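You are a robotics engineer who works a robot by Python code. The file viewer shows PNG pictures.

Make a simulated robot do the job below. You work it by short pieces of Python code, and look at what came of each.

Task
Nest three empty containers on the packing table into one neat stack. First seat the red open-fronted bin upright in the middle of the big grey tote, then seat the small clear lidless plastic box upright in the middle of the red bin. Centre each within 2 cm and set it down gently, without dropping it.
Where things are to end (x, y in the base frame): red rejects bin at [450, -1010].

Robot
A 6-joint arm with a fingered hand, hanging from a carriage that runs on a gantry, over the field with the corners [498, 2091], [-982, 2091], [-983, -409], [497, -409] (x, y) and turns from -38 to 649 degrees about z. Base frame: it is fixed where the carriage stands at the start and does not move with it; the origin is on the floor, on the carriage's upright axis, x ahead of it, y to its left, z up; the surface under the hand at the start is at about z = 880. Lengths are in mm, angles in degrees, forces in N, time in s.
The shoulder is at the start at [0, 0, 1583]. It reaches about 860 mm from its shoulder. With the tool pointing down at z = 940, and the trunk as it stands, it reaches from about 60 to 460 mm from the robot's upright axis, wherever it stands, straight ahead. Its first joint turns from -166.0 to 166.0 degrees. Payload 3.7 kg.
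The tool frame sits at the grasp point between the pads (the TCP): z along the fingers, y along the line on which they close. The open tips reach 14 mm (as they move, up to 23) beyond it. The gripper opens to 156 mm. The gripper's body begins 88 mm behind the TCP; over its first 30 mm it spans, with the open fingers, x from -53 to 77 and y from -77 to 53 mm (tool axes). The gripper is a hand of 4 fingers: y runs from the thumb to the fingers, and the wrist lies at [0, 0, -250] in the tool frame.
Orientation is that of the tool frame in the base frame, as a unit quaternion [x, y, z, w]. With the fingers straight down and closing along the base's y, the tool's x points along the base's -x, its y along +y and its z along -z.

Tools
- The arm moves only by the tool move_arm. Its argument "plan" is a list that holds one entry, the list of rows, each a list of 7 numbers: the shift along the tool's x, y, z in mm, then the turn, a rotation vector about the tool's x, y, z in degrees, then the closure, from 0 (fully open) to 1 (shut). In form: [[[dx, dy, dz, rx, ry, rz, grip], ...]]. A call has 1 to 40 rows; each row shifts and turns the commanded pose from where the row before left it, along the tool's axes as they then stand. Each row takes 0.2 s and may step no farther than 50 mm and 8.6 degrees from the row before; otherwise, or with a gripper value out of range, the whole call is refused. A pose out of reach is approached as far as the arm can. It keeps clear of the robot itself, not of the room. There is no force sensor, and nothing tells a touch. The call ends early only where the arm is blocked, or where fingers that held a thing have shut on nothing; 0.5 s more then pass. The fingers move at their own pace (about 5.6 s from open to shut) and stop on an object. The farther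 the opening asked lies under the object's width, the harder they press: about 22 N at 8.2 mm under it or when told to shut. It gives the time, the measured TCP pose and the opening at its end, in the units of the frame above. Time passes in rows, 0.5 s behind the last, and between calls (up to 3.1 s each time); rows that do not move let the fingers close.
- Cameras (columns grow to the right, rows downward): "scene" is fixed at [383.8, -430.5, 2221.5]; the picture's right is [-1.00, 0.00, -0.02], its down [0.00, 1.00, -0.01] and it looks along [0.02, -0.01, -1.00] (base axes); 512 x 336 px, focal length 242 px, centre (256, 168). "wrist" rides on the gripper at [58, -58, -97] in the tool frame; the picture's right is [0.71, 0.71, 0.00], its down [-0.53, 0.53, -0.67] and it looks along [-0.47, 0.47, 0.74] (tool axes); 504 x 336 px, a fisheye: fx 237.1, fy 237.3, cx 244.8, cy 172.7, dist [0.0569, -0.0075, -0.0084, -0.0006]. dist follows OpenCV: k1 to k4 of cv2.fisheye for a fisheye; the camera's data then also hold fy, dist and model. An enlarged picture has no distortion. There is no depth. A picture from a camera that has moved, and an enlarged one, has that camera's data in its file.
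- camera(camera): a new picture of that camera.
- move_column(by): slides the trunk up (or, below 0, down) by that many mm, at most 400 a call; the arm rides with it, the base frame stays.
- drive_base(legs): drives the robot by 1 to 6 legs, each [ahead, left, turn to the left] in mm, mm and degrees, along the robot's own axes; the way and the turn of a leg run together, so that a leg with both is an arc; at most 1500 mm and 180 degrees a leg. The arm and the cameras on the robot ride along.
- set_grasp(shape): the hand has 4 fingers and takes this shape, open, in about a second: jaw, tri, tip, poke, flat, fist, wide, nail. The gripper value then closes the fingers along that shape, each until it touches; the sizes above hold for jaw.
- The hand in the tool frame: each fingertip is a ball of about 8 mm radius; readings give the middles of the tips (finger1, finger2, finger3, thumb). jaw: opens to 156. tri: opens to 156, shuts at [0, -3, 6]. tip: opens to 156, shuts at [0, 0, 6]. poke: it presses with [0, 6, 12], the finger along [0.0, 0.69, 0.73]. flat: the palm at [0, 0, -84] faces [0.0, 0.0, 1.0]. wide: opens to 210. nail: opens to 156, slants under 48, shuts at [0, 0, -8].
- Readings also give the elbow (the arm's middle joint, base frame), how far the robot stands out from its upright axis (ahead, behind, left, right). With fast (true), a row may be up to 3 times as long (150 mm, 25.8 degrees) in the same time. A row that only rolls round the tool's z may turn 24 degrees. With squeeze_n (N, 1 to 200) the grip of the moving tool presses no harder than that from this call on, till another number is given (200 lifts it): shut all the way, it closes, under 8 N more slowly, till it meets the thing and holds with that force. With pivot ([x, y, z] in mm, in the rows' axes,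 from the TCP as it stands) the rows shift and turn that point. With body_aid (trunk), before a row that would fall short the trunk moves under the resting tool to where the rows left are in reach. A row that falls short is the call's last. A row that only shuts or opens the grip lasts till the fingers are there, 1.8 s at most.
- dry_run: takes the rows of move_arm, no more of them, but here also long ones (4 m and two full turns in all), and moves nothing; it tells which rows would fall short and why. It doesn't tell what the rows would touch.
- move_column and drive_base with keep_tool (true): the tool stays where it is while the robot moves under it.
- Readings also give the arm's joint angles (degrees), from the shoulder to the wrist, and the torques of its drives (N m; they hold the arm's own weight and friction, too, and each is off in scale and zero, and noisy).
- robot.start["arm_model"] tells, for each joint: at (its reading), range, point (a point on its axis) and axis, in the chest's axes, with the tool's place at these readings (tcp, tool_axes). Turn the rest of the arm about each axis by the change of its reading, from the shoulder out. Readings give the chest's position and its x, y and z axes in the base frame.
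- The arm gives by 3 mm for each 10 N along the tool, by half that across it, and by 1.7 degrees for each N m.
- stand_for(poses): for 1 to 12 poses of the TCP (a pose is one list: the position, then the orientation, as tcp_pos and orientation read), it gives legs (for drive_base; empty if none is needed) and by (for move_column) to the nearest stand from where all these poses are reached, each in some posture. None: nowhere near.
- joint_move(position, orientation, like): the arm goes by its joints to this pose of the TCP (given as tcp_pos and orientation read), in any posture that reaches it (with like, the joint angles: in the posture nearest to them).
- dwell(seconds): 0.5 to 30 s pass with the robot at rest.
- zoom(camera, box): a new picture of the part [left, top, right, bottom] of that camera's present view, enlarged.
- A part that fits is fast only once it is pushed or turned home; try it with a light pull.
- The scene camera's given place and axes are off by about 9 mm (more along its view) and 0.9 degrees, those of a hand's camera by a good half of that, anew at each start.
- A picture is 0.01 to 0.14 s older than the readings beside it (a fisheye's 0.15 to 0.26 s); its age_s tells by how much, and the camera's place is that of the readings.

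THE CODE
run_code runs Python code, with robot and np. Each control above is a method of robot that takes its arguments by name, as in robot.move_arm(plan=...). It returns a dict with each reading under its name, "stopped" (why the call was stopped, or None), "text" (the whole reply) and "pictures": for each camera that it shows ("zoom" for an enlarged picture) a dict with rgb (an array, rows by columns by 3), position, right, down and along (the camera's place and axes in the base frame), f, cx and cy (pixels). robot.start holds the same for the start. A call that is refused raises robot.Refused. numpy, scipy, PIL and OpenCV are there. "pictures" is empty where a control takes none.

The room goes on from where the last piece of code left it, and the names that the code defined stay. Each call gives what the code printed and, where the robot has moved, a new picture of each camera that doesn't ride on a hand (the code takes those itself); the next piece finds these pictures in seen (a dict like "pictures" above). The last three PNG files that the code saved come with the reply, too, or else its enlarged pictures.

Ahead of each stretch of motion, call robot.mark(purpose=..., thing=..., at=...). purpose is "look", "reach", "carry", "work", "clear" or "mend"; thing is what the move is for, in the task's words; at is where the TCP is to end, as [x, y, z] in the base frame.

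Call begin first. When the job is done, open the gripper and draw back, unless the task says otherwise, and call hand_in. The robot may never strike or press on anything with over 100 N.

Request:
begin()

```text
The code runs in /workdir/runs/start0.
t: 0.0
tcp_pos: [460.8, 155.3, 1161.6]
orientation: [0.0, 1.0, 0.0, 0.001]
gripper_width: 155.9
shape: jaw
fingertips: [[86.2, -0.4, 6.2], [0.5, 86.4, 5.6], [-86.1, -0.2, 6.3], [0.1, -85.9, 6.2]]
joint angles: [-18.6, 36.7, 0.0, 78.5, 0.0, -115.2, -71.4]
joint torques: [-1.23, 20.86, 0.4, 4.88, -0.03, -0.15, -0.07]
elbow: [219.1, 75.0, 1331.9]
trunk travel left (down, up): [-649.0, 30.0]
robot x, y, heading: [0.3, 1.6, -0.2]
stands out: [556.0, 94.0, 250.0, 94.0]
chest position: [-0.7, -0.6, 1582.8]
chest axes: [[1.0, 0.0, 0.0], [0.0, 1.0, 0.0], [0.0, 0.0, 1.0]]
at 0 s; pictures: scene
```

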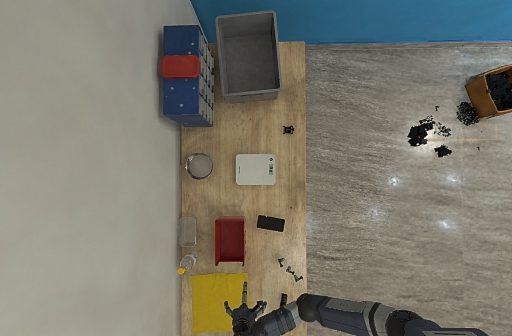

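```python
print(robot.start.keys())
print(robot.start['text'] if 'text' in robot.start else '')
print(robot.start['arm_model'])
p=robot.start['pictures']
for k,v in p.items(): print(k,{a:b for a,b in v.items() if a!='rgb'})
from PIL import Image
def sv(n,im): Image.fromarray(im).save(n)
z1=robot.zoom(camera='scene',box=[160,0,340,120]); 
z2=robot.zoom(camera='scene',box=[165,195,285,285]); 
z3=robot.zoom(camera='scene',box=[140,0,396,336]); 
for i,z in enumerate([z1,z2,z3]):
    v=z['pictures']['zoom']; print({a:b for a,b in v.items() if a!='rgb'},v['rgb'].shape); sv(f'z{i}.png',v['rgb'])
```

```text
dict_keys(['stopped', 'text', 't', 'tcp_pos', 'orientation', 'gripper_width', 'shape', 'fingertips', 'joint angles', 'joint torques', 'elbow', 'trunk travel left (down, up)', 'robot x, y, heading', 'stands out', 'chest position', 'chest axes', 'pictures', 'arm_model'])
t: 0.0
tcp_pos: [460.8, 155.3, 1161.6]
orientation: [0.0, 1.0, 0.0, 0.001]
gripper_width: 155.9
shape: jaw
fingertips: [[86.2, -0.4, 6.2], [0.5, 86.4, 5.6], [-86.1, -0.2, 6.3], [0.1, -85.9, 6.2]]
joint angles: [-18.6, 36.7, 0.0, 78.5, 0.0, -115.2, -71.4]
joint torques: [-1.23, 20.86, 0.4, 4.88, -0.03, -0.15, -0.07]
elbow: [219.1, 75.0, 1331.9]
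trunk travel left (down, up): [-649.0, 30.0]
robot x, y, heading: [0.3, 1.6, -0.2]
stands out: [556.0, 94.0, 250.0, 94.0]
chest position: [-0.7, -0.6, 1582.8]
chest axes: [[1.0, 0.0, 0.0], [0.0, 1.0, 0.0], [0.0, 0.0, 1.0]]
{'at': [-18.57, 36.71, 0.0, 78.48, -0.01, -115.17, -71.43], 'range': [[-164.0, 164.0], [-66.0, 124.0], [0.0, 0.0], [2.0, 147.0], [-84.0, 84.0], [-115.0, 115.0], [-172.0, 172.0]], 'point': [[0.0, 0.0, 98.4], [0.0, 0.0, 0.0], [57.7, 19.4, -81.6], [219.0, 73.6, -251.1], [398.2, 133.8, -201.0], [461.0, 154.9, -169.8], [461.0, 154.9, -239.8]], 'axis': [[0.0, 0.0, -1.0], [0.3185, -0.9479, 0.0], [0.0, 0.0, 0.0], [0.3185, -0.9479, 0.0], [0.4034, 0.1356, -0.9049], [0.3186, -0.9479, 0.0], [0.0004, 0.0001, -1.0]], 'slides': [False, False, False, False, False, False, False], 'tcp': [461.1, 154.9, -420.2], 'tool_axes': [[-1.0, 0.0, -0.0004], [0.0, 1.0, 0.0001], [0.0004, 0.0001, -1.0]]}
scene {'position': array([ 383.8, -430.5, 2221.5]), 'right': array([-9.998e-01,  3.000e-04, -2.070e-02]), 'down': array([ 6.000e-04,  9.999e-01, -1.250e-02]), 'along': array([ 0.0207, -0.0125, -0.9997]), 'f': 242.4, 'cx': 256.0, 'cy': 168.0, 'age_s': 0.098}
wrist {'position': array([ 402.4,   96.1, 1258.9]), 'right': array([-7.076e-01,  7.066e-01, -6.000e-04]), 'down': array([0.5251, 0.5265, 0.6687]), 'along': array([ 0.4728,  0.4728, -0.7435]), 'f': 237.1, 'cx': 244.8, 'cy': 172.7, 'fy': 237.3, 'dist': array([ 0.0569, -0.0075, -0.0084, -0.0006]), 'model': 'fisheye', 'age_s': 0.2}
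{'position': array([ 383.8, -430.5, 2221.5]), 'right': array([-9.998e-01,  3.000e-04, -2.070e-02]), 'down': array([ 6.000e-04,  9.999e-01, -1.250e-02]), 'along': array([ 0.0207, -0.0125, -0.9997]), 'f': 678.7, 'cx': 272.8, 'cy': 470.4, 'age_s': 0.098} (336, 512, 3)
{'position': array([ 383.8, -430.5, 2221.5]), 'right': array([-9.998e-01,  3.000e-04, -2.070e-02]), 'down': array([ 6.000e-04,  9.999e-01, -1.250e-02]), 'along': array([ 0.0207, -0.0125, -0.9997]), 'f': 904.9, 'cx': 371.7, 'cy': -100.8, 'age_s': 0.098} (336, 512, 3)
{'position': array([ 383.8, -430.5, 2221.5]), 'right': array([-9.998e-01,  3.000e-04, -2.070e-02]), 'down': array([ 6.000e-04,  9.999e-01, -1.250e-02]), 'along': array([ 0.0207, -0.0125, -0.9997]), 'f': 242.4, 'cx': 256.0, 'cy': 168.0, 'age_s': 0.098} (336, 512, 3)
at 0 s; pictures: z0.png, z1.png, z2.png
```

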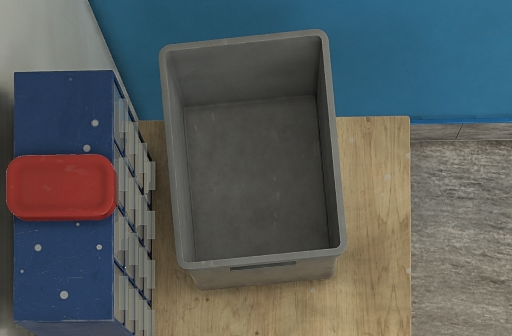

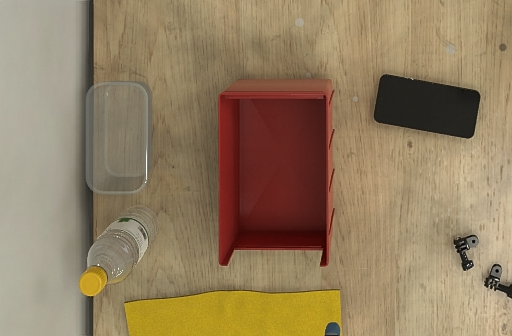

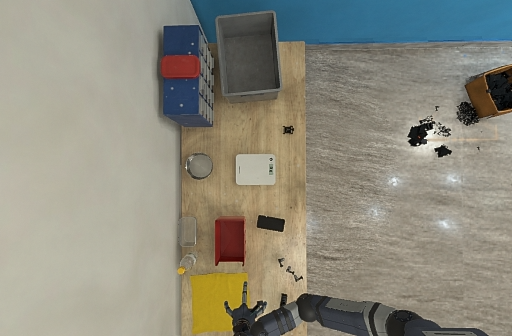

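```python
import cv2
def up(im,k=2): return cv2.resize(im,None,fx=k,fy=k,interpolation=cv2.INTER_CUBIC)
def Z(box,name,cam='scene',k=2):
    v=robot.zoom(camera=cam,box=box)['pictures']['zoom']; sv(name,up(v['rgb'],k)); print(name,{a:b for a,b in v.items() if a in('f','cx','cy')},v['rgb'].shape); return v
zb=Z([187,211,272,267],'zb.png')
zc=Z([148,209,233,265],'zc.png')
w0=robot.camera(camera='wrist')['pictures']['wrist']; sv('w0.png',up(w0['rgb']))
```

```text
zb.png {'f': 1454.3, 'cx': 415.0, 'cy': -258.0} (336, 512, 3)
zc.png {'f': 1454.3, 'cx': 649.0, 'cy': -246.0} (336, 512, 3)
at 0 s; pictures: zb.png, zc.png, w0.png
```

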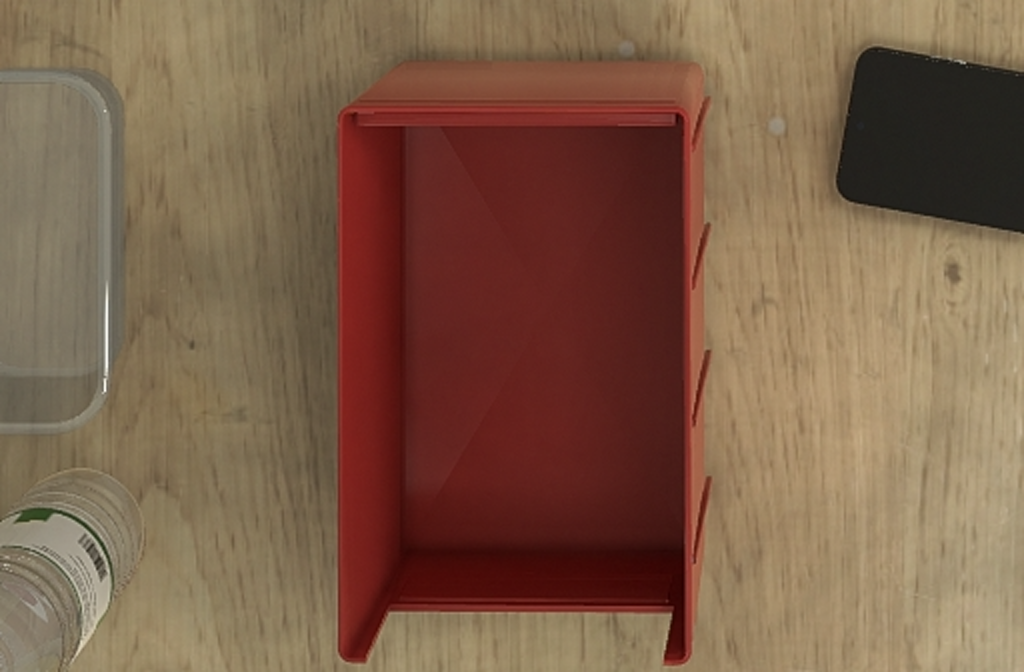

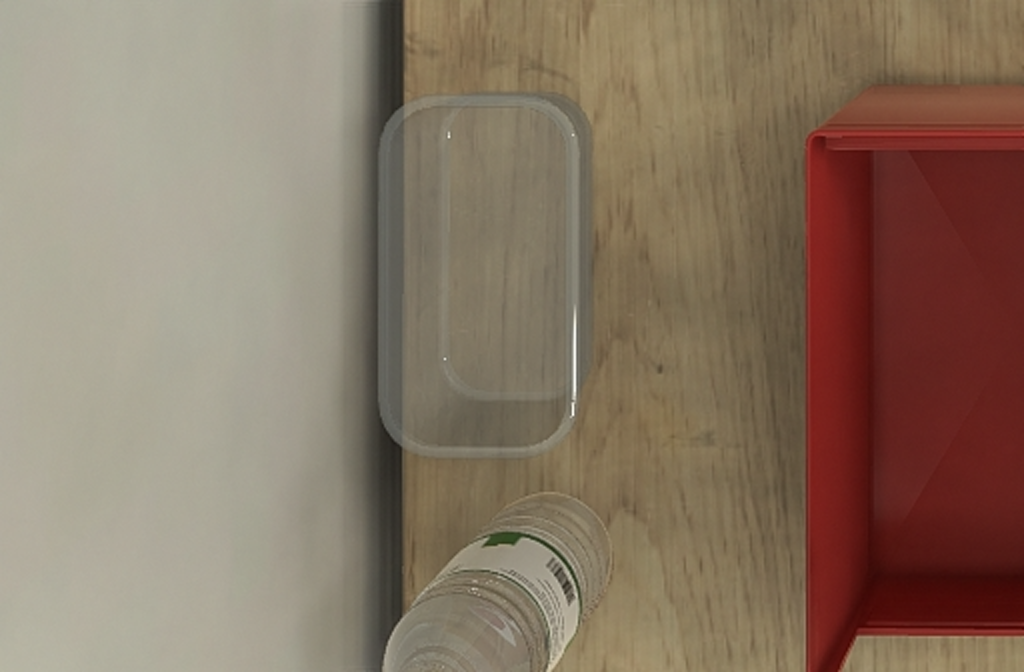

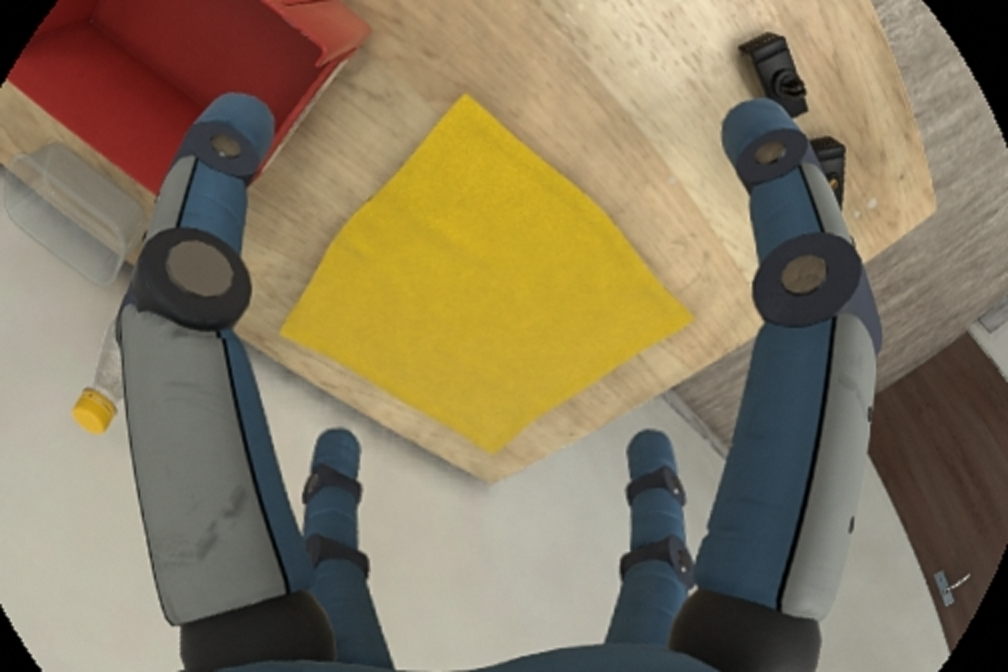

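```python
from scipy.spatial.transform import Rotation as R
def ray(v,u,w):
    if v.get('model')=='fisheye':
        K=np.array([[v['f'],0,v['cx']],[0,v['fy'],v['cy']],[0,0,1]])
        xd=(u-v['cx'])/v['f']; yd=(w-v['cy'])/v['fy']; rd=np.hypot(xd,yd); k=v['dist']; th=rd
        for _ in range(30):
            f_=th*(1+k[0]*th**2+k[1]*th**4+k[2]*th**6+k[3]*th**8)-rd
            df=1+3*k[0]*th**2+5*k[1]*th**4+7*k[2]*th**6+9*k[3]*th**8
            th-=f_/df
        c=np.array([xd/rd*np.sin(th),yd/rd*np.sin(th),np.cos(th)])
    else:
        c=np.array([(u-v['cx'])/v['f'],(w-v['cy'])/v['f'],1.]); c/=np.linalg.norm(c)
    return np.array(v['position']),c[0]*v['right']+c[1]*v['down']+c[2]*v['along']
def bp(v,u,w,z):
    o,d=ray(v,u,w); return o+d*(z-o[2])/d[2]
def proj(v,P):
    q=np.array(P,float)-v['position']; c=np.array([q@v['right'],q@v['down'],q@v['along']])
    if v.get('model')=='fisheye':
        r=np.hypot(c[0],c[1]); th=np.arctan2(r,c[2]); k=v['dist']; rd=th*(1+k[0]*th**2+k[1]*th**4+k[2]*th**6+k[3]*th**8)
        return np.array([v['cx']+v['f']*rd*c[0]/r,v['cy']+v['fy']*rd*c[1]/r])
    return np.array([v['cx']+v['f']*c[0]/c[2],v['cy']+v['f']*c[1]/c[2]])
def tri(*rays):
    A=np.zeros((3,3));b=np.zeros(3)
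    for o,d in rays:
        d=d/np.linalg.norm(d);M=np.eye(3)-np.outer(d,d);A+=M;b+=M@o
    p=np.linalg.solve(A,b)
    return p,[round(float(np.linalg.norm(np.cross(p-o,d/np.linalg.norm(d)))),1) for o,d in rays]
np.set_printoptions(precision=1,suppress=True)
print('bin base back corners',bp(zb,405/2,62/2,880),bp(zb,702/2,63/2,880))
for z in (980,1000,1010,1020):
    print(z,[bp(zb,u/2,w/2,z) for u,w in [(338,108),(691,108),(338,661),(691,664)]])
print('box base',[bp(zc,u/2,w/2,880) for u,w in [(440,250),(594,250),(520,93),(520,400)]])
for z in (930,940,950,960):
    print(z,[bp(zc,u/2,w/2,z) for u,w in [(378,270),(583,270),(480,94),(480,458)]])
print('table edge',bp(zc,403/2,50/2,880))
zt=Z([195,5,340,105],'zt.png')
wa=Z([0,0,200,133],'wa.png','wrist')
wb=Z([0,60,150,230],'wb.png','wrist')
print(wa,wb) if 0 else None
```

```text
bin base back corners [ 607.9 -180.6  880. ] [ 470.6 -180.6  880. ]
980 [array([ 619.9, -179.5,  980. ]), array([ 468.9, -180.1,  980. ]), array([619.5,  55.6, 980. ]), array([468.8,  55.7, 980. ])]
1000 [array([ 616.1, -183.5, 1000. ]), array([ 467.5, -184.1, 1000. ]), array([ 615.7,   47.8, 1000. ]), array([ 467.4,   47.9, 1000. ])]
1010 [array([ 614.2, -185.5, 1010. ]), array([ 466.8, -186.1, 1010. ]), array([ 613.8,   43.9, 1010. ]), array([ 466.7,   44. , 1010. ])]
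1020 [array([ 612.3, -187.6, 1020. ]), array([ 466.1, -188.1, 1020. ]), array([ 611.9,   40. , 1020. ]), array([ 466.1,   40.1, 1020. ])]
box base [array([ 808.8, -104.1,  880. ]), array([ 737.2, -104.5,  880. ]), array([ 771.8, -176.7,  880. ]), array([771.3, -35.2, 880. ])]
930 [array([ 820.7, -107.3,  930. ]), array([ 728.9, -107.7,  930. ]), array([ 775.2, -185.7,  930. ]), array([774.7, -24.1, 930. ])]
940 [array([ 817.3, -109.8,  940. ]), array([ 726.2, -110.2,  940. ]), array([ 772.2, -187.6,  940. ]), array([771.7, -27.3, 940. ])]
950 [array([ 814. , -112.3,  950. ]), array([ 723.5, -112.7,  950. ]), array([ 769.2, -189.5,  950. ]), array([768.7, -30.4, 950. ])]
960 [array([ 810.6, -114.8,  960. ]), array([ 720.9, -115.2,  960. ]), array([ 766.2, -191.4,  960. ]), array([765.6, -33.6, 960. ])]
table edge [ 826.3 -196.4  880. ]
zt.png {'f': 814.4, 'cx': 217.4, 'cy': 547.7} (336, 512, 3)
wa.png {'f': 255.3, 'cx': 547.3, 'cy': 547.3} (504, 504, 3)
wb.png {'f': 380.2, 'cx': 663.7, 'cy': 334.3} (504, 504, 3)
at 0 s; pictures: zt.png, wa.png, wb.png
```

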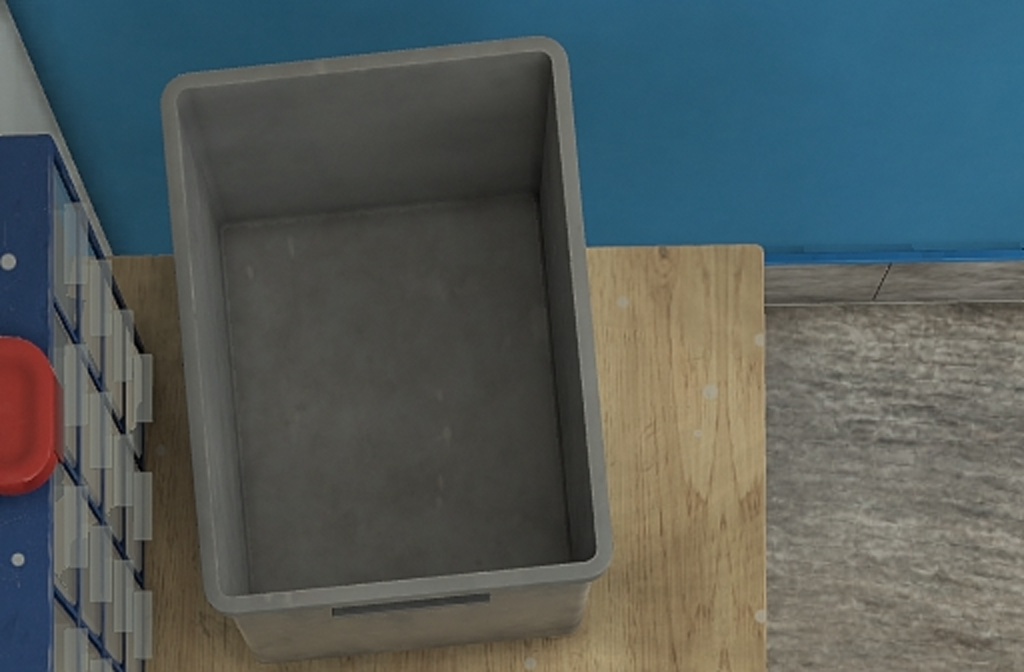

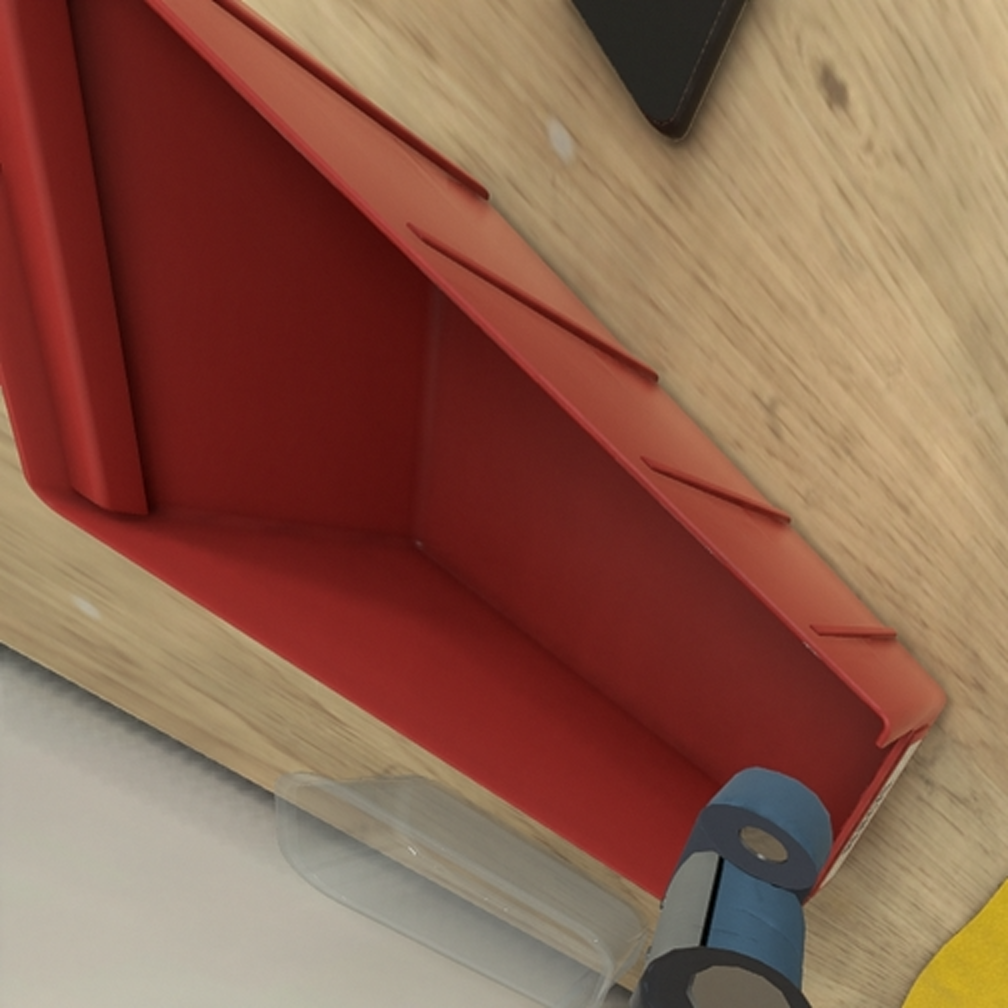

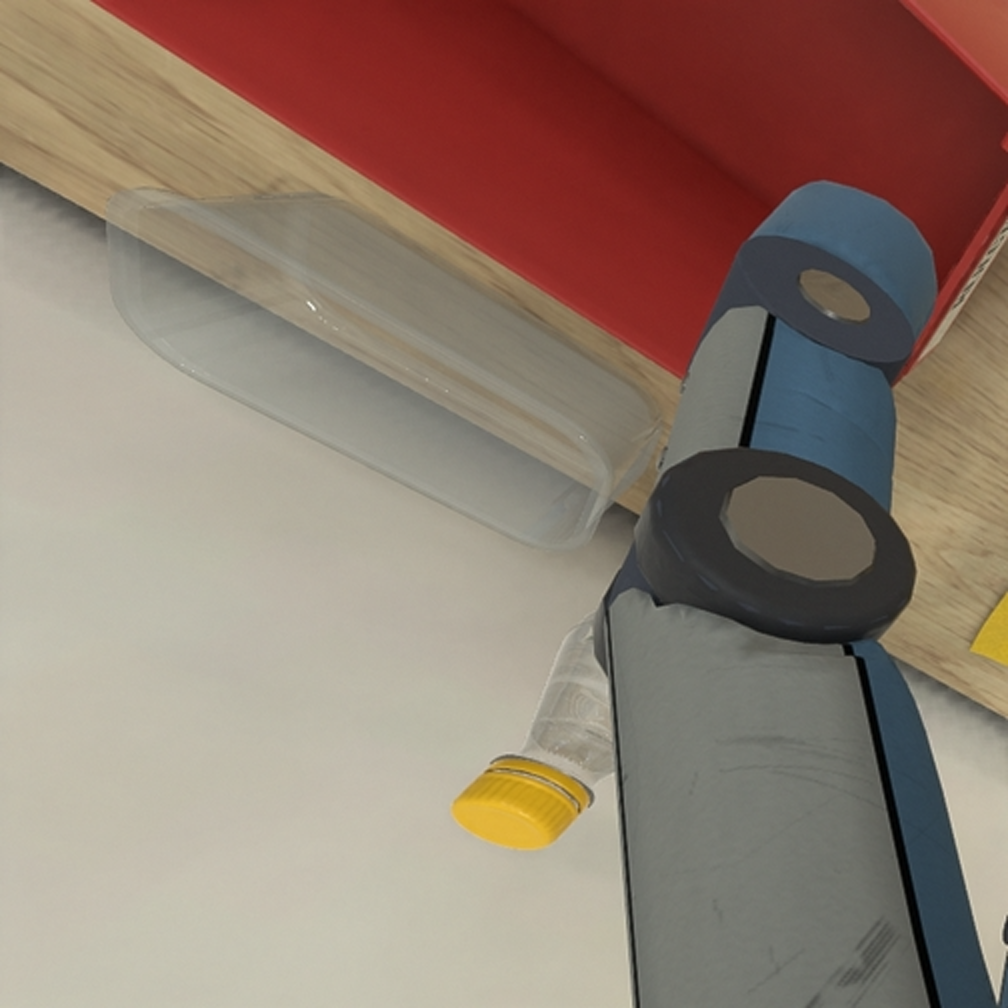

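```python
zh=Z([205,272,290,328],'zh.png')
zk=Z([170,250,310,336],'zk.png')
wc=Z([130,20,370,250],'wc.png','wrist')
s=robot.start
def Rm(s): return R.from_quat(s['orientation']).as_matrix()
tips=[np.array(s['tcp_pos'])+Rm(s)@np.array(t) for t in s['fingertips']]
for t in tips: print(t,2*proj(zh,t))
for z in (1050,1080,1100,1120):
    P=[bp(zt,u/2,w/2,z) for u,w in [(160,78),(562,34),(614,576),(207,616)]]
    print(z,P,np.mean(P,0))
print([bp(zt,u/2,w/2,883) for u,w in [(220,224),(539,193)]],[bp(zt,u/2,w/2,880) for u,w in [(252,664),(583,632)]])
```

```text
zh.png {'f': 1454.3, 'cx': 307.0, 'cy': -624.0} (336, 512, 3)
zk.png {'f': 886.4, 'cx': 314.5, 'cy': -278.4} (336, 512, 3)
wc.png {'f': 400.1, 'cx': 238.7, 'cy': 340.1} (504, 504, 3)
[ 374.6  154.9 1155.2] [700.4 397.1]
[ 460.3  241.7 1156. ] [464.9 635.9]
[ 546.9  155.1 1155.5] [228.2 392.8]
[ 460.7   69.4 1155.4] [464.1 158.8]
1050 [array([  607.8, -1185.6,  1050. ]), array([  315.7, -1213.8,  1050. ]), array([ 278.8, -819.4, 1050. ]), array([ 573. , -792.5, 1050. ])] [  443.8 -1002.8  1050. ]
1080 [array([  602.1, -1166.3,  1080. ]), array([  317.4, -1193.7,  1080. ]), array([ 281.4, -809.5, 1080. ]), array([ 568.1, -783.2, 1080. ])] [ 442.3 -988.2 1080. ]
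1100 [array([  598.3, -1153.4,  1100. ]), array([  318.6, -1180.4,  1100. ]), array([ 283.2, -802.8, 1100. ]), array([ 564.9, -777. , 1100. ])] [ 441.2 -978.4 1100. ]
1120 [array([  594.4, -1140.5,  1120. ]), array([  319.7, -1167. ,  1120. ]), array([ 285. , -796.2, 1120. ]), array([ 561.7, -770.8, 1120. ])] [ 440.2 -968.6 1120. ]
[array([  589.6, -1170.5,   883. ]), array([  325.1, -1193.2,   883. ])] [array([ 562.9, -804.8,  880. ]), array([ 289.1, -829.6,  880. ])]
at 0 s; pictures: zh.png, zk.png, wc.png
```

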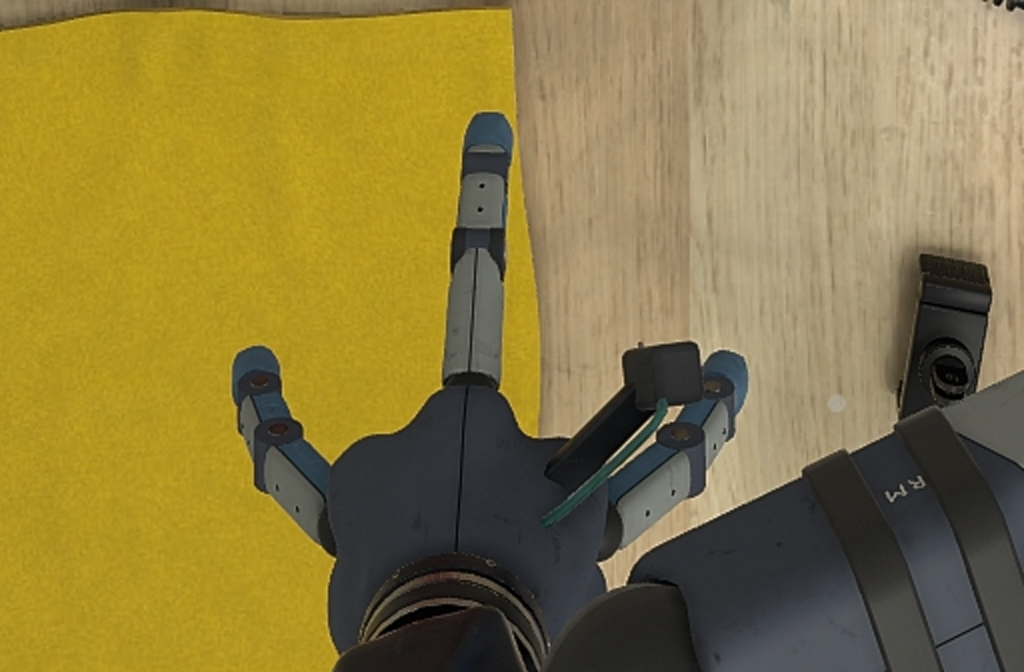

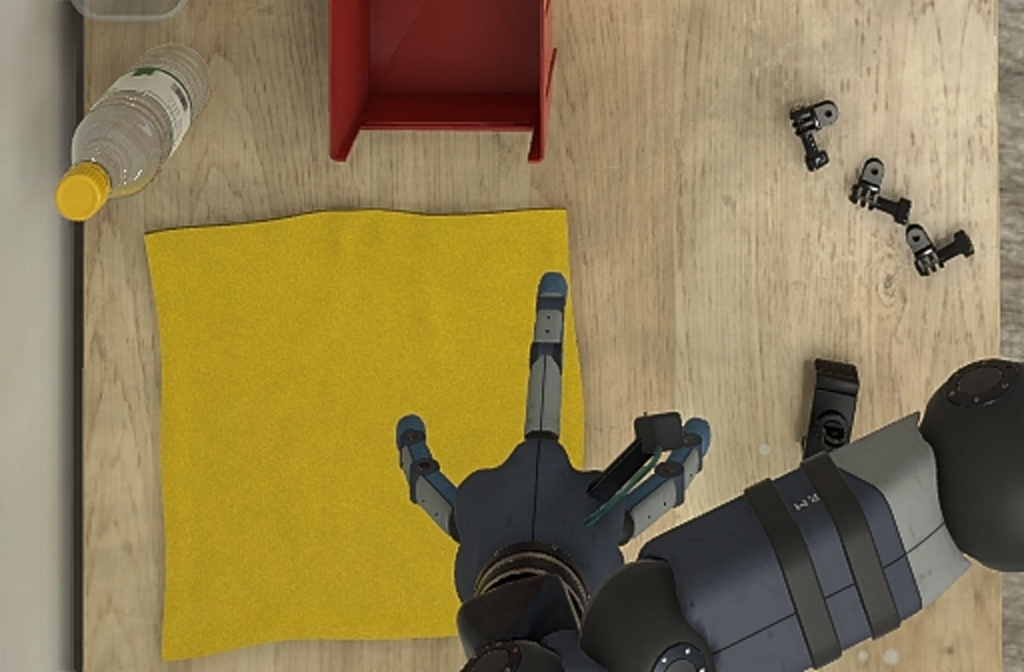

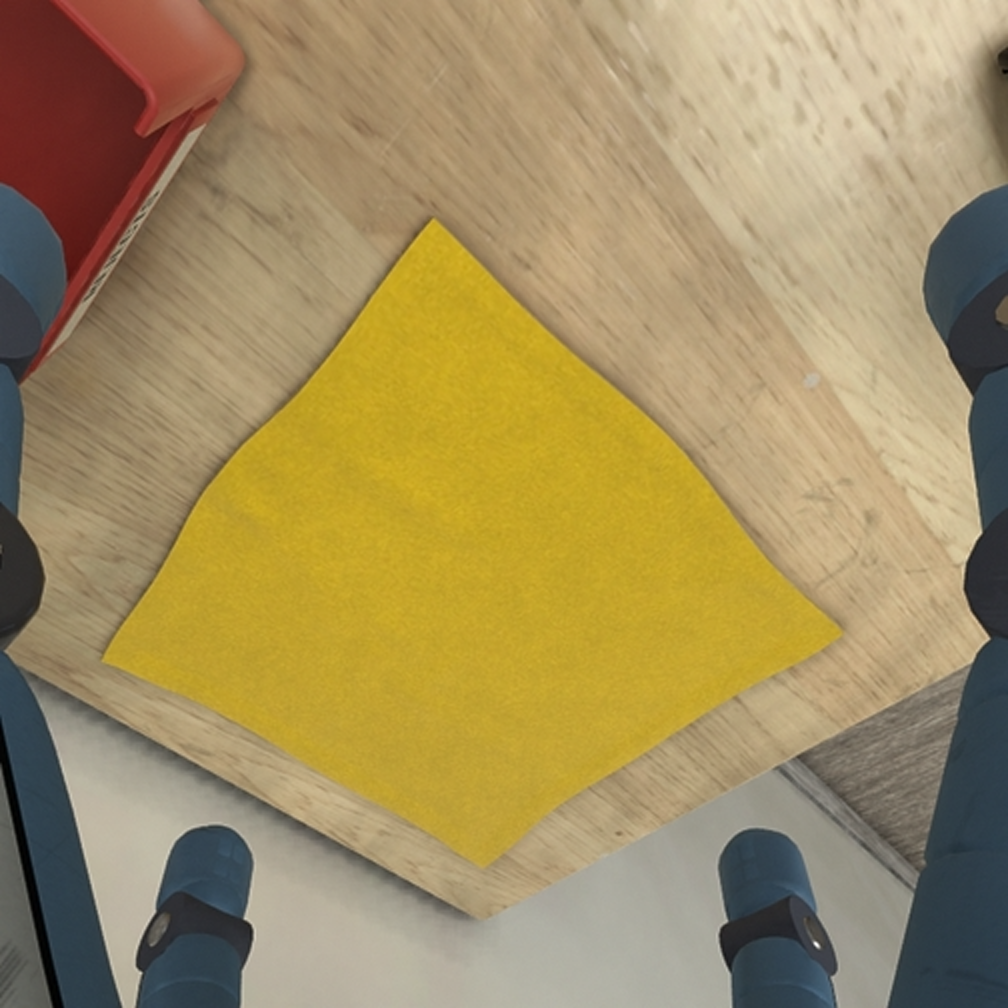

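```python
from scipy.optimize import least_squares
im=up(w0['rgb']).copy()
for t in tips:
    c=2*proj(w0,t); print(c)
    d=t-w0['position']; d/=np.linalg.norm(d); a=np.cross(d,[0,0,1.]); a/=np.linalg.norm(a); b=np.cross(d,a)
    for th in np.linspace(0,2*np.pi,30):
        q=2*proj(w0,t+8*(a*np.cos(th)+b*np.sin(th))); cv2.circle(im,(int(q[0]),int(q[1])),1,(255,0,255),-1)
sv('o.png',im)
pairs=[('cloth a',(zk,566,209),(wc,434,218),882),('cloth b',(zk,145,234),(wc,103,660),882),('cloth c',(zk,163,661),(wc,484,868),882),
('spot',(zh,837,404),(wc,812,381),880),('spot2',(zb,777,126),(wa,561,140),880),
('binfront',(zb,665,664),(wc,139,134),None),('binfront',(zb,665,664),(wa,880,745),None),('binlip',(zb,358,126),(wa,148,514),None),('cap',(zk,78,198),(wb,505,820),None)]
for n,a,b,z in pairs:
    ra=ray(a[0],a[1]/2,a[2]/2); rb=ray(b[0],b[1]/2,b[2]/2)
    print(n,tri(ra,rb), (bp(a[0],a[1]/2,a[2]/2,z),bp(b[0],b[1]/2,b[2]/2,z)) if z else '')
```

```text
[755.9 115. ]
[652.  445.8]
[331.1 444.5]
[227.8 115.7]
cloth a (array([466.9, 138. , 868.8]), [7.7, 7.7]) (array([459.1, 128.9, 882. ]), array([471.8, 139.6, 882. ]))
cloth b (array([777. , 152. , 893.9]), [6.6, 6.6]) (array([777.7, 150.3, 882. ]), array([794.4, 160. , 882. ]))
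cloth c (array([755.2, 454.2, 908.2]), [1.5, 1.5]) (array([763. , 470.1, 882. ]), array([781.6, 483. , 882. ]))
spot (array([ 420.6, -714.9, 2703.1]), [19.4, 19.4]) (array([309.8, 308.4, 880. ]), array([395., 314., 880.]))
spot2 (array([ 442. , -148.9,  868.8]), [5.5, 5.5]) (array([ 436.1, -151.8,  880. ]), array([ 446.2, -141.5,  880. ]))
binfront (array([485.2,  52.8, 997.8]), [7.6, 7.6]) 
binfront (array([485.1,  53. , 996.8]), [7.3, 7.3]) 
binlip (array([ 615.7, -169.6,  981.9]), [5.3, 5.3]) 
cap (array([ 761.1,   41.7, 1092.9]), [5.2, 5.2])
at 0 s; pictures: o.png
```

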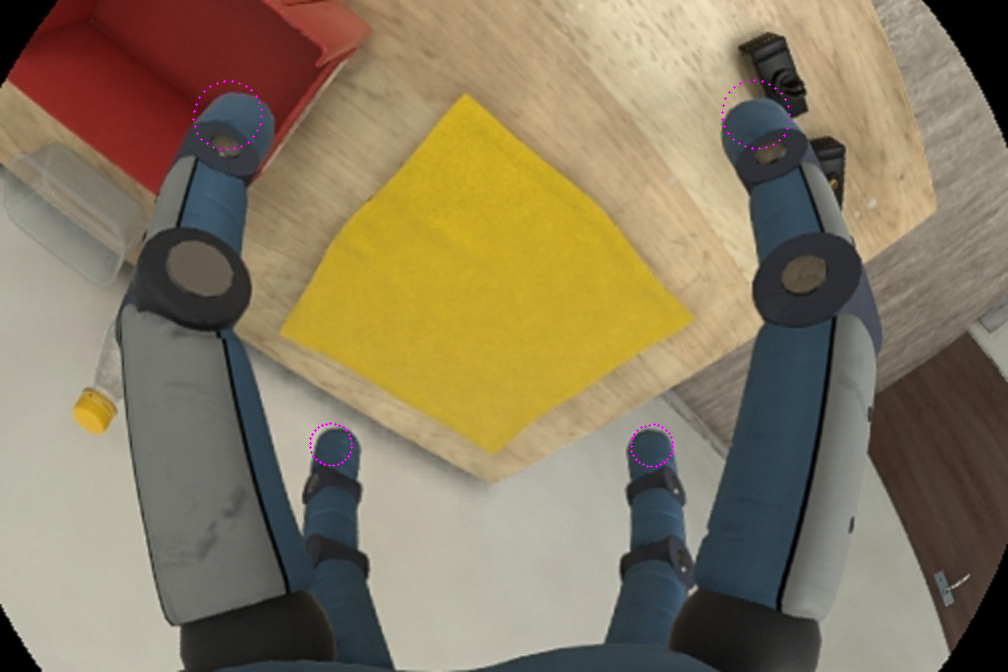

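```python
R0=Rm(robot.start)
for v in (w0,wa,wb,wc): v['Rt']=R0
CAL=np.zeros(13)
def cor(v,c=None):
    c=CAL if c is None else c
    o=dict(v)
    if 'Rt' in v:
        Rr=R.from_rotvec(v['Rt']@np.radians(c[9:12])).as_matrix(); o['position']=v['position']+v['Rt']@c[6:9]
    else:
        Rr=R.from_rotvec(np.radians(c[3:6])).as_matrix(); o['position']=v['position']+c[0:3]
    for k in('right','down','along'): o[k]=Rr@v[k]
    return o
def ang(v,u,w,P,c):
    o,d=ray(cor(v,c),u/2,w/2); d/=np.linalg.norm(d); e=(P-o)/np.linalg.norm(P-o); return np.cross(d,e)*1000  # mrad
known=[(zh,726,373,tips[0],1.2),(zh,255,368,tips[2],1.2),(zh,488.5,135,tips[3],1.2),
(w0,760,129,tips[0],8),(w0,651,450,tips[1],6),(w0,337,449,tips[2],6),(w0,238,125,tips[3],8)]
feats=[([(zk,566,209),(wc,434,218)],2),([(zk,145,234),(wc,103,660)],2),([(zk,163,661),(wc,484,868)],2),
([(zb,777,126),(wa,561,140)],0),([(zb,665,664),(wc,139,134)],None),([(zb,358,126),(wa,148,514)],None),([(zk,78,198),(wb,505,820)],None)]
def solve():
    global CAL
    X0=[tri(*[ray(cor(v),u/2,w/2) for v,u,w in f])[0] for f,_ in feats]
    def res(x):
        c=x[:13]; X=x[13:].reshape(-1,3)
        r=list(c/np.array([6,6,9,.6,.6,.6,3,3,3,.35,.35,.35,4]))
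        for v,u,w,P,sg in known: r+=list(ang(v,u,w,P,c)/sg)
        for (f,h),P in zip(feats,X):
            for v,u,w in f: r+=list(ang(v,u,w,P,c)/(2.5 if 'Rt' in v else 0.9))
            if h is not None: r.append((P[2]-880-c[12]-h)/1.0)
        return np.array(r)
    so=least_squares(res,np.r_[CAL,np.ravel(X0)])
    CAL=so.x[:13]; 
    with np.printoptions(precision=2): print(CAL,so.cost); print(np.sqrt(np.diag(np.linalg.inv(so.jac.T@so.jac)))[:13])
    return so.x[13:].reshape(-1,3)
print(solve())
def B(v,u,w,z): return bp(cor(v),u/2,w/2,z)
def T(*a): return tri(*[ray(cor(v),u/2,w/2) for v,u,w in a])
print('bin base back',B(zb,405,62,880),B(zb,702,63,880))
for z in (995,1005):
    print(z,[B(zb,u,w,z) for u,w in [(338,108),(691,108),(338,661),(691,664)]])
for z in (1040,1050,1060,1070):
    P=[B(zt,u,w,z) for u,w in [(160,78),(562,34),(614,576),(207,616)]]
    print(z,P,np.mean(P,0))
P=[B(zt,u,w,883) for u,w in [(220,224),(539,193)]]+[B(zt,u,w,880) for u,w in [(252,664),(583,632)]];print(P,np.mean(P,0))
print('box base',[B(zc,u,w,880) for u,w in [(440,250),(594,250),(520,93),(520,400)]])
for z in (930,940,950):
    print(z,[B(zc,u,w,z) for u,w in [(378,270),(583,270),(480,94),(480,458)]])
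    print([B(wb,u,w,z) for u,w in [(350,458),(400,318),(107,260),(605,510)]])
print('edge',B(zc,403,50,880),B(zc,385,50,880))
```

```text
[-0.19  2.12  1.89  0.24 -0.31 -0.36  0.66 -3.26 -0.32  0.    0.09 -0.23
  1.54] 3.1618536094585377
[4.79 4.62 6.45 0.23 0.23 0.24 0.85 0.84 0.89 0.22 0.23 0.22 2.67]
[[ 470.1  136.7  883.6]
 [ 790.3  157.8  883.6]
 [ 777.5  479.7  883.5]
 [ 445.5 -143.9  881.5]
 [ 488.3   54.1 1006.6]
 [ 618.6 -166.8  986.1]
 [ 769.9   43.4 1091.6]]
bin base back [ 617.4 -173.5  880. ] [ 479.7 -172.8  880. ]
995 [array([ 626. , -175.9,  995. ]), array([ 476.2, -175.7,  995. ]), array([627.2,  57.5, 995. ]), array([477.7,  58.3, 995. ])]
1005 [array([ 624., -178., 1005.]), array([ 475.4, -177.8, 1005. ]), array([ 625.2,   53.6, 1005. ]), array([ 476.9,   54.3, 1005. ])]
1040 [array([  611.2, -1186.5,  1040. ]), array([  316.5, -1211.8,  1040. ]), array([ 281.7, -814.9, 1040. ]), array([ 578.8, -790.2, 1040. ])] [  447.1 -1000.8  1040. ]
1050 [array([  609.3, -1180.1,  1050. ]), array([  317.1, -1205.2,  1050. ]), array([ 282.6, -811.7, 1050. ]), array([ 577.2, -787.1, 1050. ])] [ 446.5 -996.  1050. ]
1060 [array([  607.4, -1173.6,  1060. ]), array([  317.6, -1198.6,  1060. ]), array([ 283.4, -808.4, 1060. ]), array([ 575.5, -784. , 1060. ])] [ 446.  -991.2 1060. ]
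1070 [array([  605.5, -1167.2,  1070. ]), array([  318.2, -1192. ,  1070. ]), array([ 284.3, -805.1, 1070. ]), array([ 573.9, -781. , 1070. ])] [ 445.5 -986.3 1070. ]
[array([  592.1, -1164.1,   883. ]), array([  327.5, -1184.2,   883. ]), array([ 568. , -798.6,  880. ]), array([ 293.8, -821.3,  880. ])] [ 445.3 -992.1  881.5]
box base [array([819.8, -97.8, 880. ]), array([747.8, -97.8, 880. ]), array([ 782.1, -170.5,  880. ]), array([782.7, -28.3, 880. ])]
930 [array([ 831.6, -101.2,  930. ]), array([ 739.2, -101.2,  930. ]), array([ 785.3, -179.7,  930. ]), array([786. , -17.3, 930. ])]
[array([ 840. , -111.2,  930. ]), array([ 744.1, -103.3,  930. ]), array([ 797.9, -187.1,  930. ]), array([787.4, -20.4, 930. ])]
940 [array([ 828.2, -103.7,  940. ]), array([ 736.5, -103.7,  940. ]), array([ 782.2, -181.6,  940. ]), array([782.9, -20.5, 940. ])]
[array([ 826.7, -105. ,  940. ]), array([733.7, -97.4, 940. ]), array([ 785.9, -178.6,  940. ]), array([775.6, -17. , 940. ])]
950 [array([ 824.7, -106.2,  950. ]), array([ 733.7, -106.2,  950. ]), array([ 779.1, -183.6,  950. ]), array([779.8, -23.7, 950. ])]
[array([813.4, -98.8, 950. ]), array([723.3, -91.4, 950. ]), array([ 773.9, -170.1,  950. ]), array([763.9, -13.5, 950. ])]
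edge [ 836.8 -190.6  880. ] [ 845.2 -190.6  880. ]
at 0 s; pictures: none, as the robot has not moved
```

```python
def Bax(v,u,w,ax,val):
    o,d=ray(cor(v),u/2,w/2); return o+d*(val-o[ax])/d[ax]
tcp0=np.array(robot.start['tcp_pos'])
for n,u,w in [('f3 dist',259,381),('f3 mid',278,428),('f3 base',335,525),('f1 dist',714,386),('f1 mid',680,433),('f1 base',605,535)]:
    print(n,R0.T@(Bax(zh,u,w,1,155-9)-tcp0))
for n,u,w in [('f1 dist',768,152),('f1 mid',804,273)]:
    print(n,R0.T@(Bax(w0,u,w,1,155-9)-tcp0))
for n,u,w in [('th dist',226,146),('th mid',199,268)]:
    print(n,R0.T@(Bax(w0,u,w,0,460.7-9)-tcp0))
wd=Z([310,175,390,255],'wd.png','wrist')
ze=Z([160,0,260,66],'ze.png')
we=Z([130,200,230,320],'we.png','wrist')
wd['Rt']=R0; we['Rt']=R0
```

```text
f3 dist [-81.4  -9.3 -17.5]
f3 mid [-70.4  -9.3 -47.1]
f3 base [ -43.8   -9.3 -103. ]
f1 dist [ 81.7  -9.3 -18.8]
f1 mid [ 69.6  -9.3 -48.4]
f1 base [  45.2   -9.3 -107.2]
f1 dist [ 79.3  -9.3 -17.8]
f1 mid [ 68.5  -9.3 -48. ]
th dist [  9.1 -80.1 -18.1]
th mid [  9.  -68.8 -47.5]
wd.png {'f': 1163.7, 'cx': -327.4, 'cy': 10.8} (504, 504, 3)
ze.png {'f': 1234.0, 'cx': 490.2, 'cy': 855.3} (336, 512, 3)
we.png {'f': 785.3, 'cx': 508.4, 'cy': -91.0} (504, 504, 3)
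at 0 s; pictures: wd.png, ze.png, we.png
```

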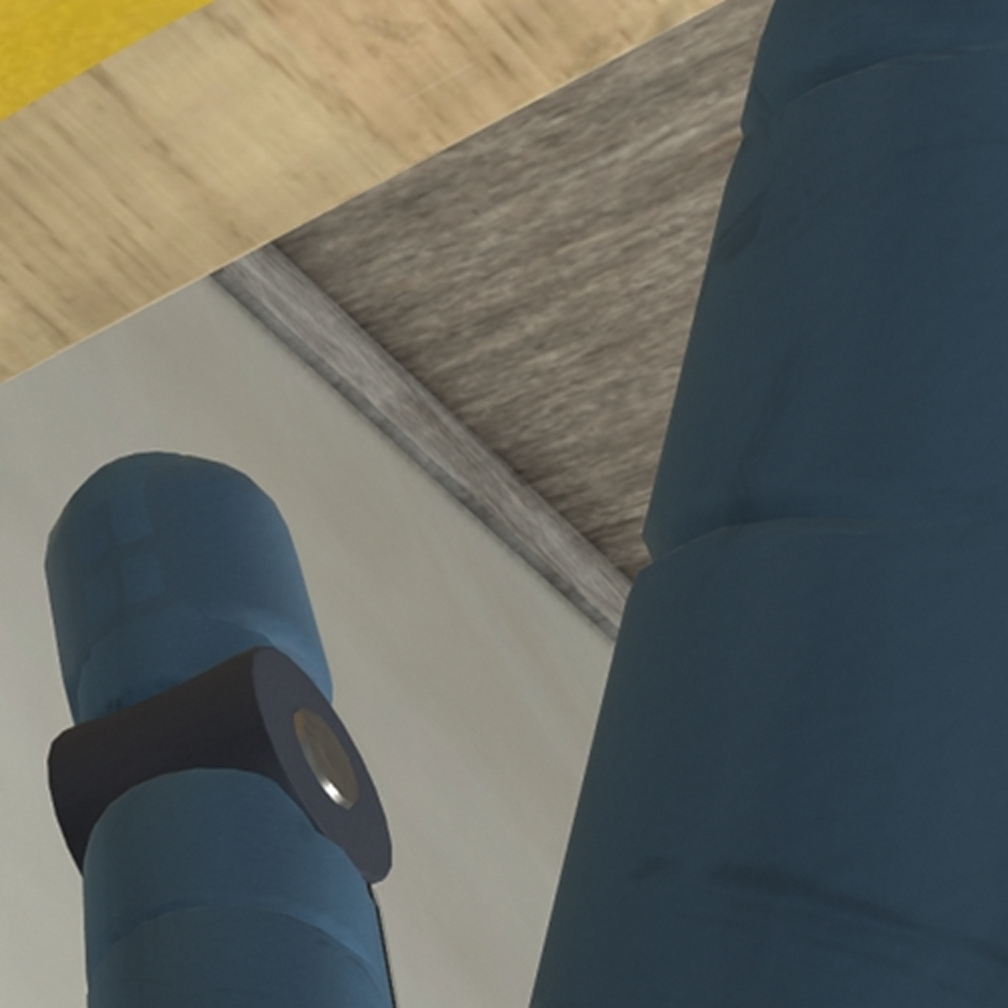

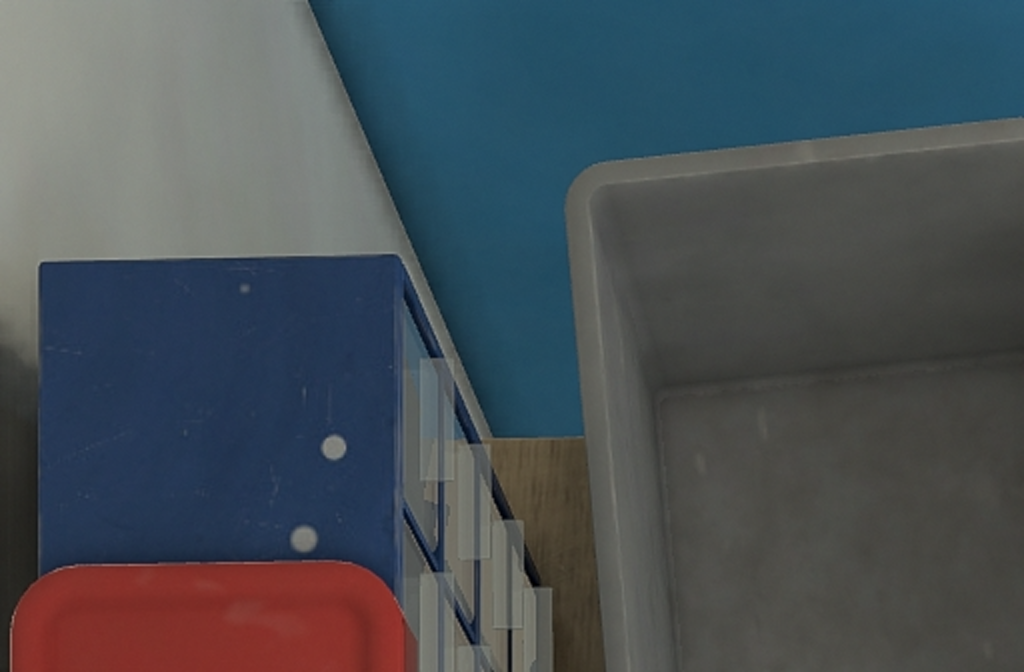

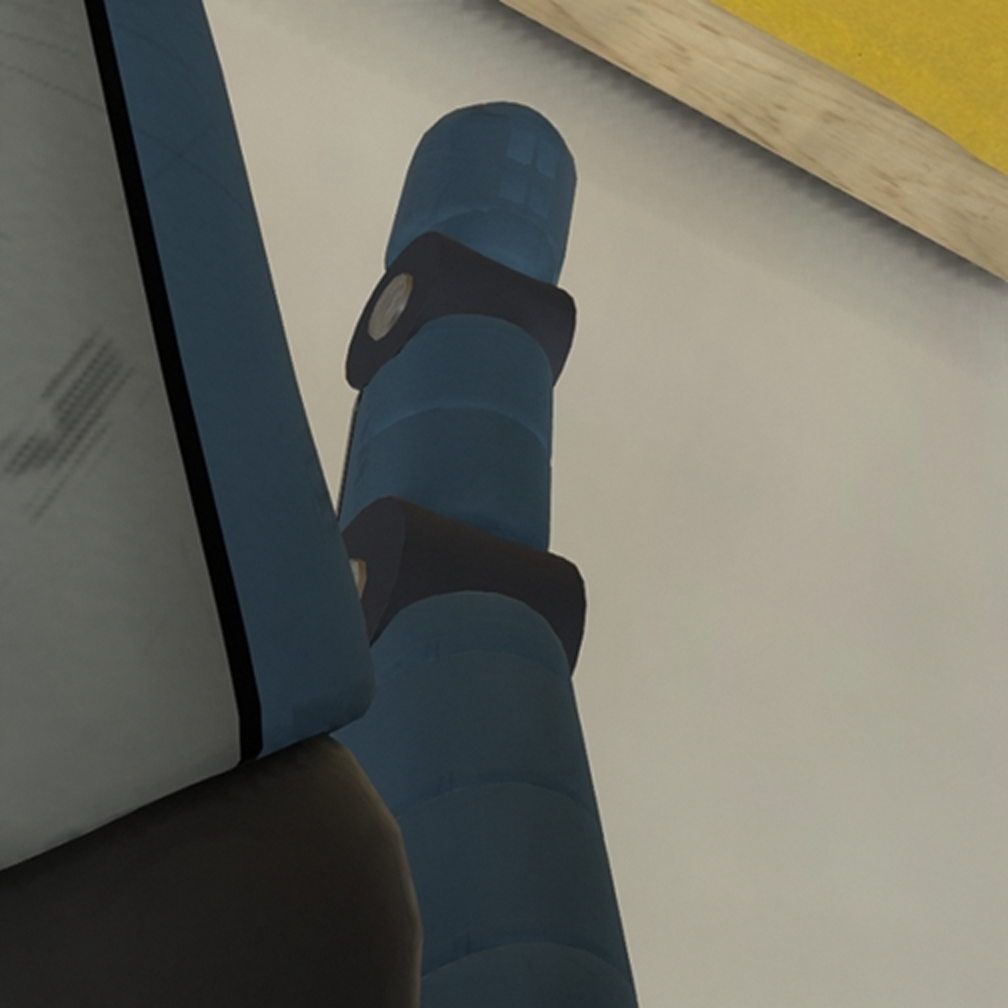

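```python
print('skirting floor line',B(wd,273,243,0),B(wd,635,583,0))
print('blue skirting',B(zt,800,303,0),B(zt,1000,298,0))
for u,w in [(308,0),(492,437)]:
    o,d=ray(cor(ze),u/2,w/2); print(o,d[0]/d[1]*1000)
print('table edge wrist',B(we,500,0,881),B(we,1007,281,881))
for z in (1150,1200,1250): print('cab',B(ze,40,263,z),B(ze,398,255,z))
print('cab base',B(ze,540,580,890))
def quat(yaw): return (R.from_euler('z',yaw,degrees=True)*R.from_quat([0,1,0,0])).as_quat().round(5).tolist()
for yaw in (0,45,-45,90):
    print(yaw,robot.stand_for(poses=[[550,-62,990]+quat(yaw),[550,-62,1200]+quat(yaw)])['text'])
print(robot.stand_for(poses=[[450,-1010,990]+quat(5),[450,-1010,1200]+quat(5)])['text'])
print(robot.stand_for(poses=[[783,-101,920]+quat(0),[783,-101,1200]+quat(0)])['text'])
print(robot.dry_run(plan=[[[-90,-217,50,0,0,0,0],[0,0,120,0,0,0,0]]])['text'])
```

```text
skirting floor line [ 839.1 1583.3    0. ] [ 838.9 2236.2    0. ]
blue skirting [  -63.5 -1523.9     0. ] [ -333.8 -1525.4     0. ]
[ 383.6 -428.4 2223.4] -417.48030037941845
[ 383.6 -428.4 2223.4] -419.0593231177854
table edge wrist [835.1 265.4 881. ] [836.1 525.5 881. ]
cab [  822.8 -1079.7  1150. ] [  663.7 -1079.7  1150. ]
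cab [  802.4 -1049.4  1200. ] [  650.6 -1049.3  1200. ]
cab [  781.9 -1019.   1250. ] [  637.6 -1019.   1250. ]
cab base [  654.4 -1057.7   890. ]
0 legs: None
by: None
45 legs: None
by: None
-45 legs: None
by: None
90 legs: None
by: None
legs: None
by: None
legs: None
by: None
would fall short: row 2 (row 2: the arm is stretched; short by 94.0 mm and 0.0 degrees; the last pose is in reach with the trunk moved by -100.0 mm; with body_aid the robot looks for a place from which the rows are in reach)
fingertips at the last pose, as now bent (base frame): [[465.0, -62.0, 986.0], [551.0, 24.0, 986.0], [637.0, -62.0, 986.0], [551.0, -148.0, 986.0]]
at 0 s; pictures: scene
```

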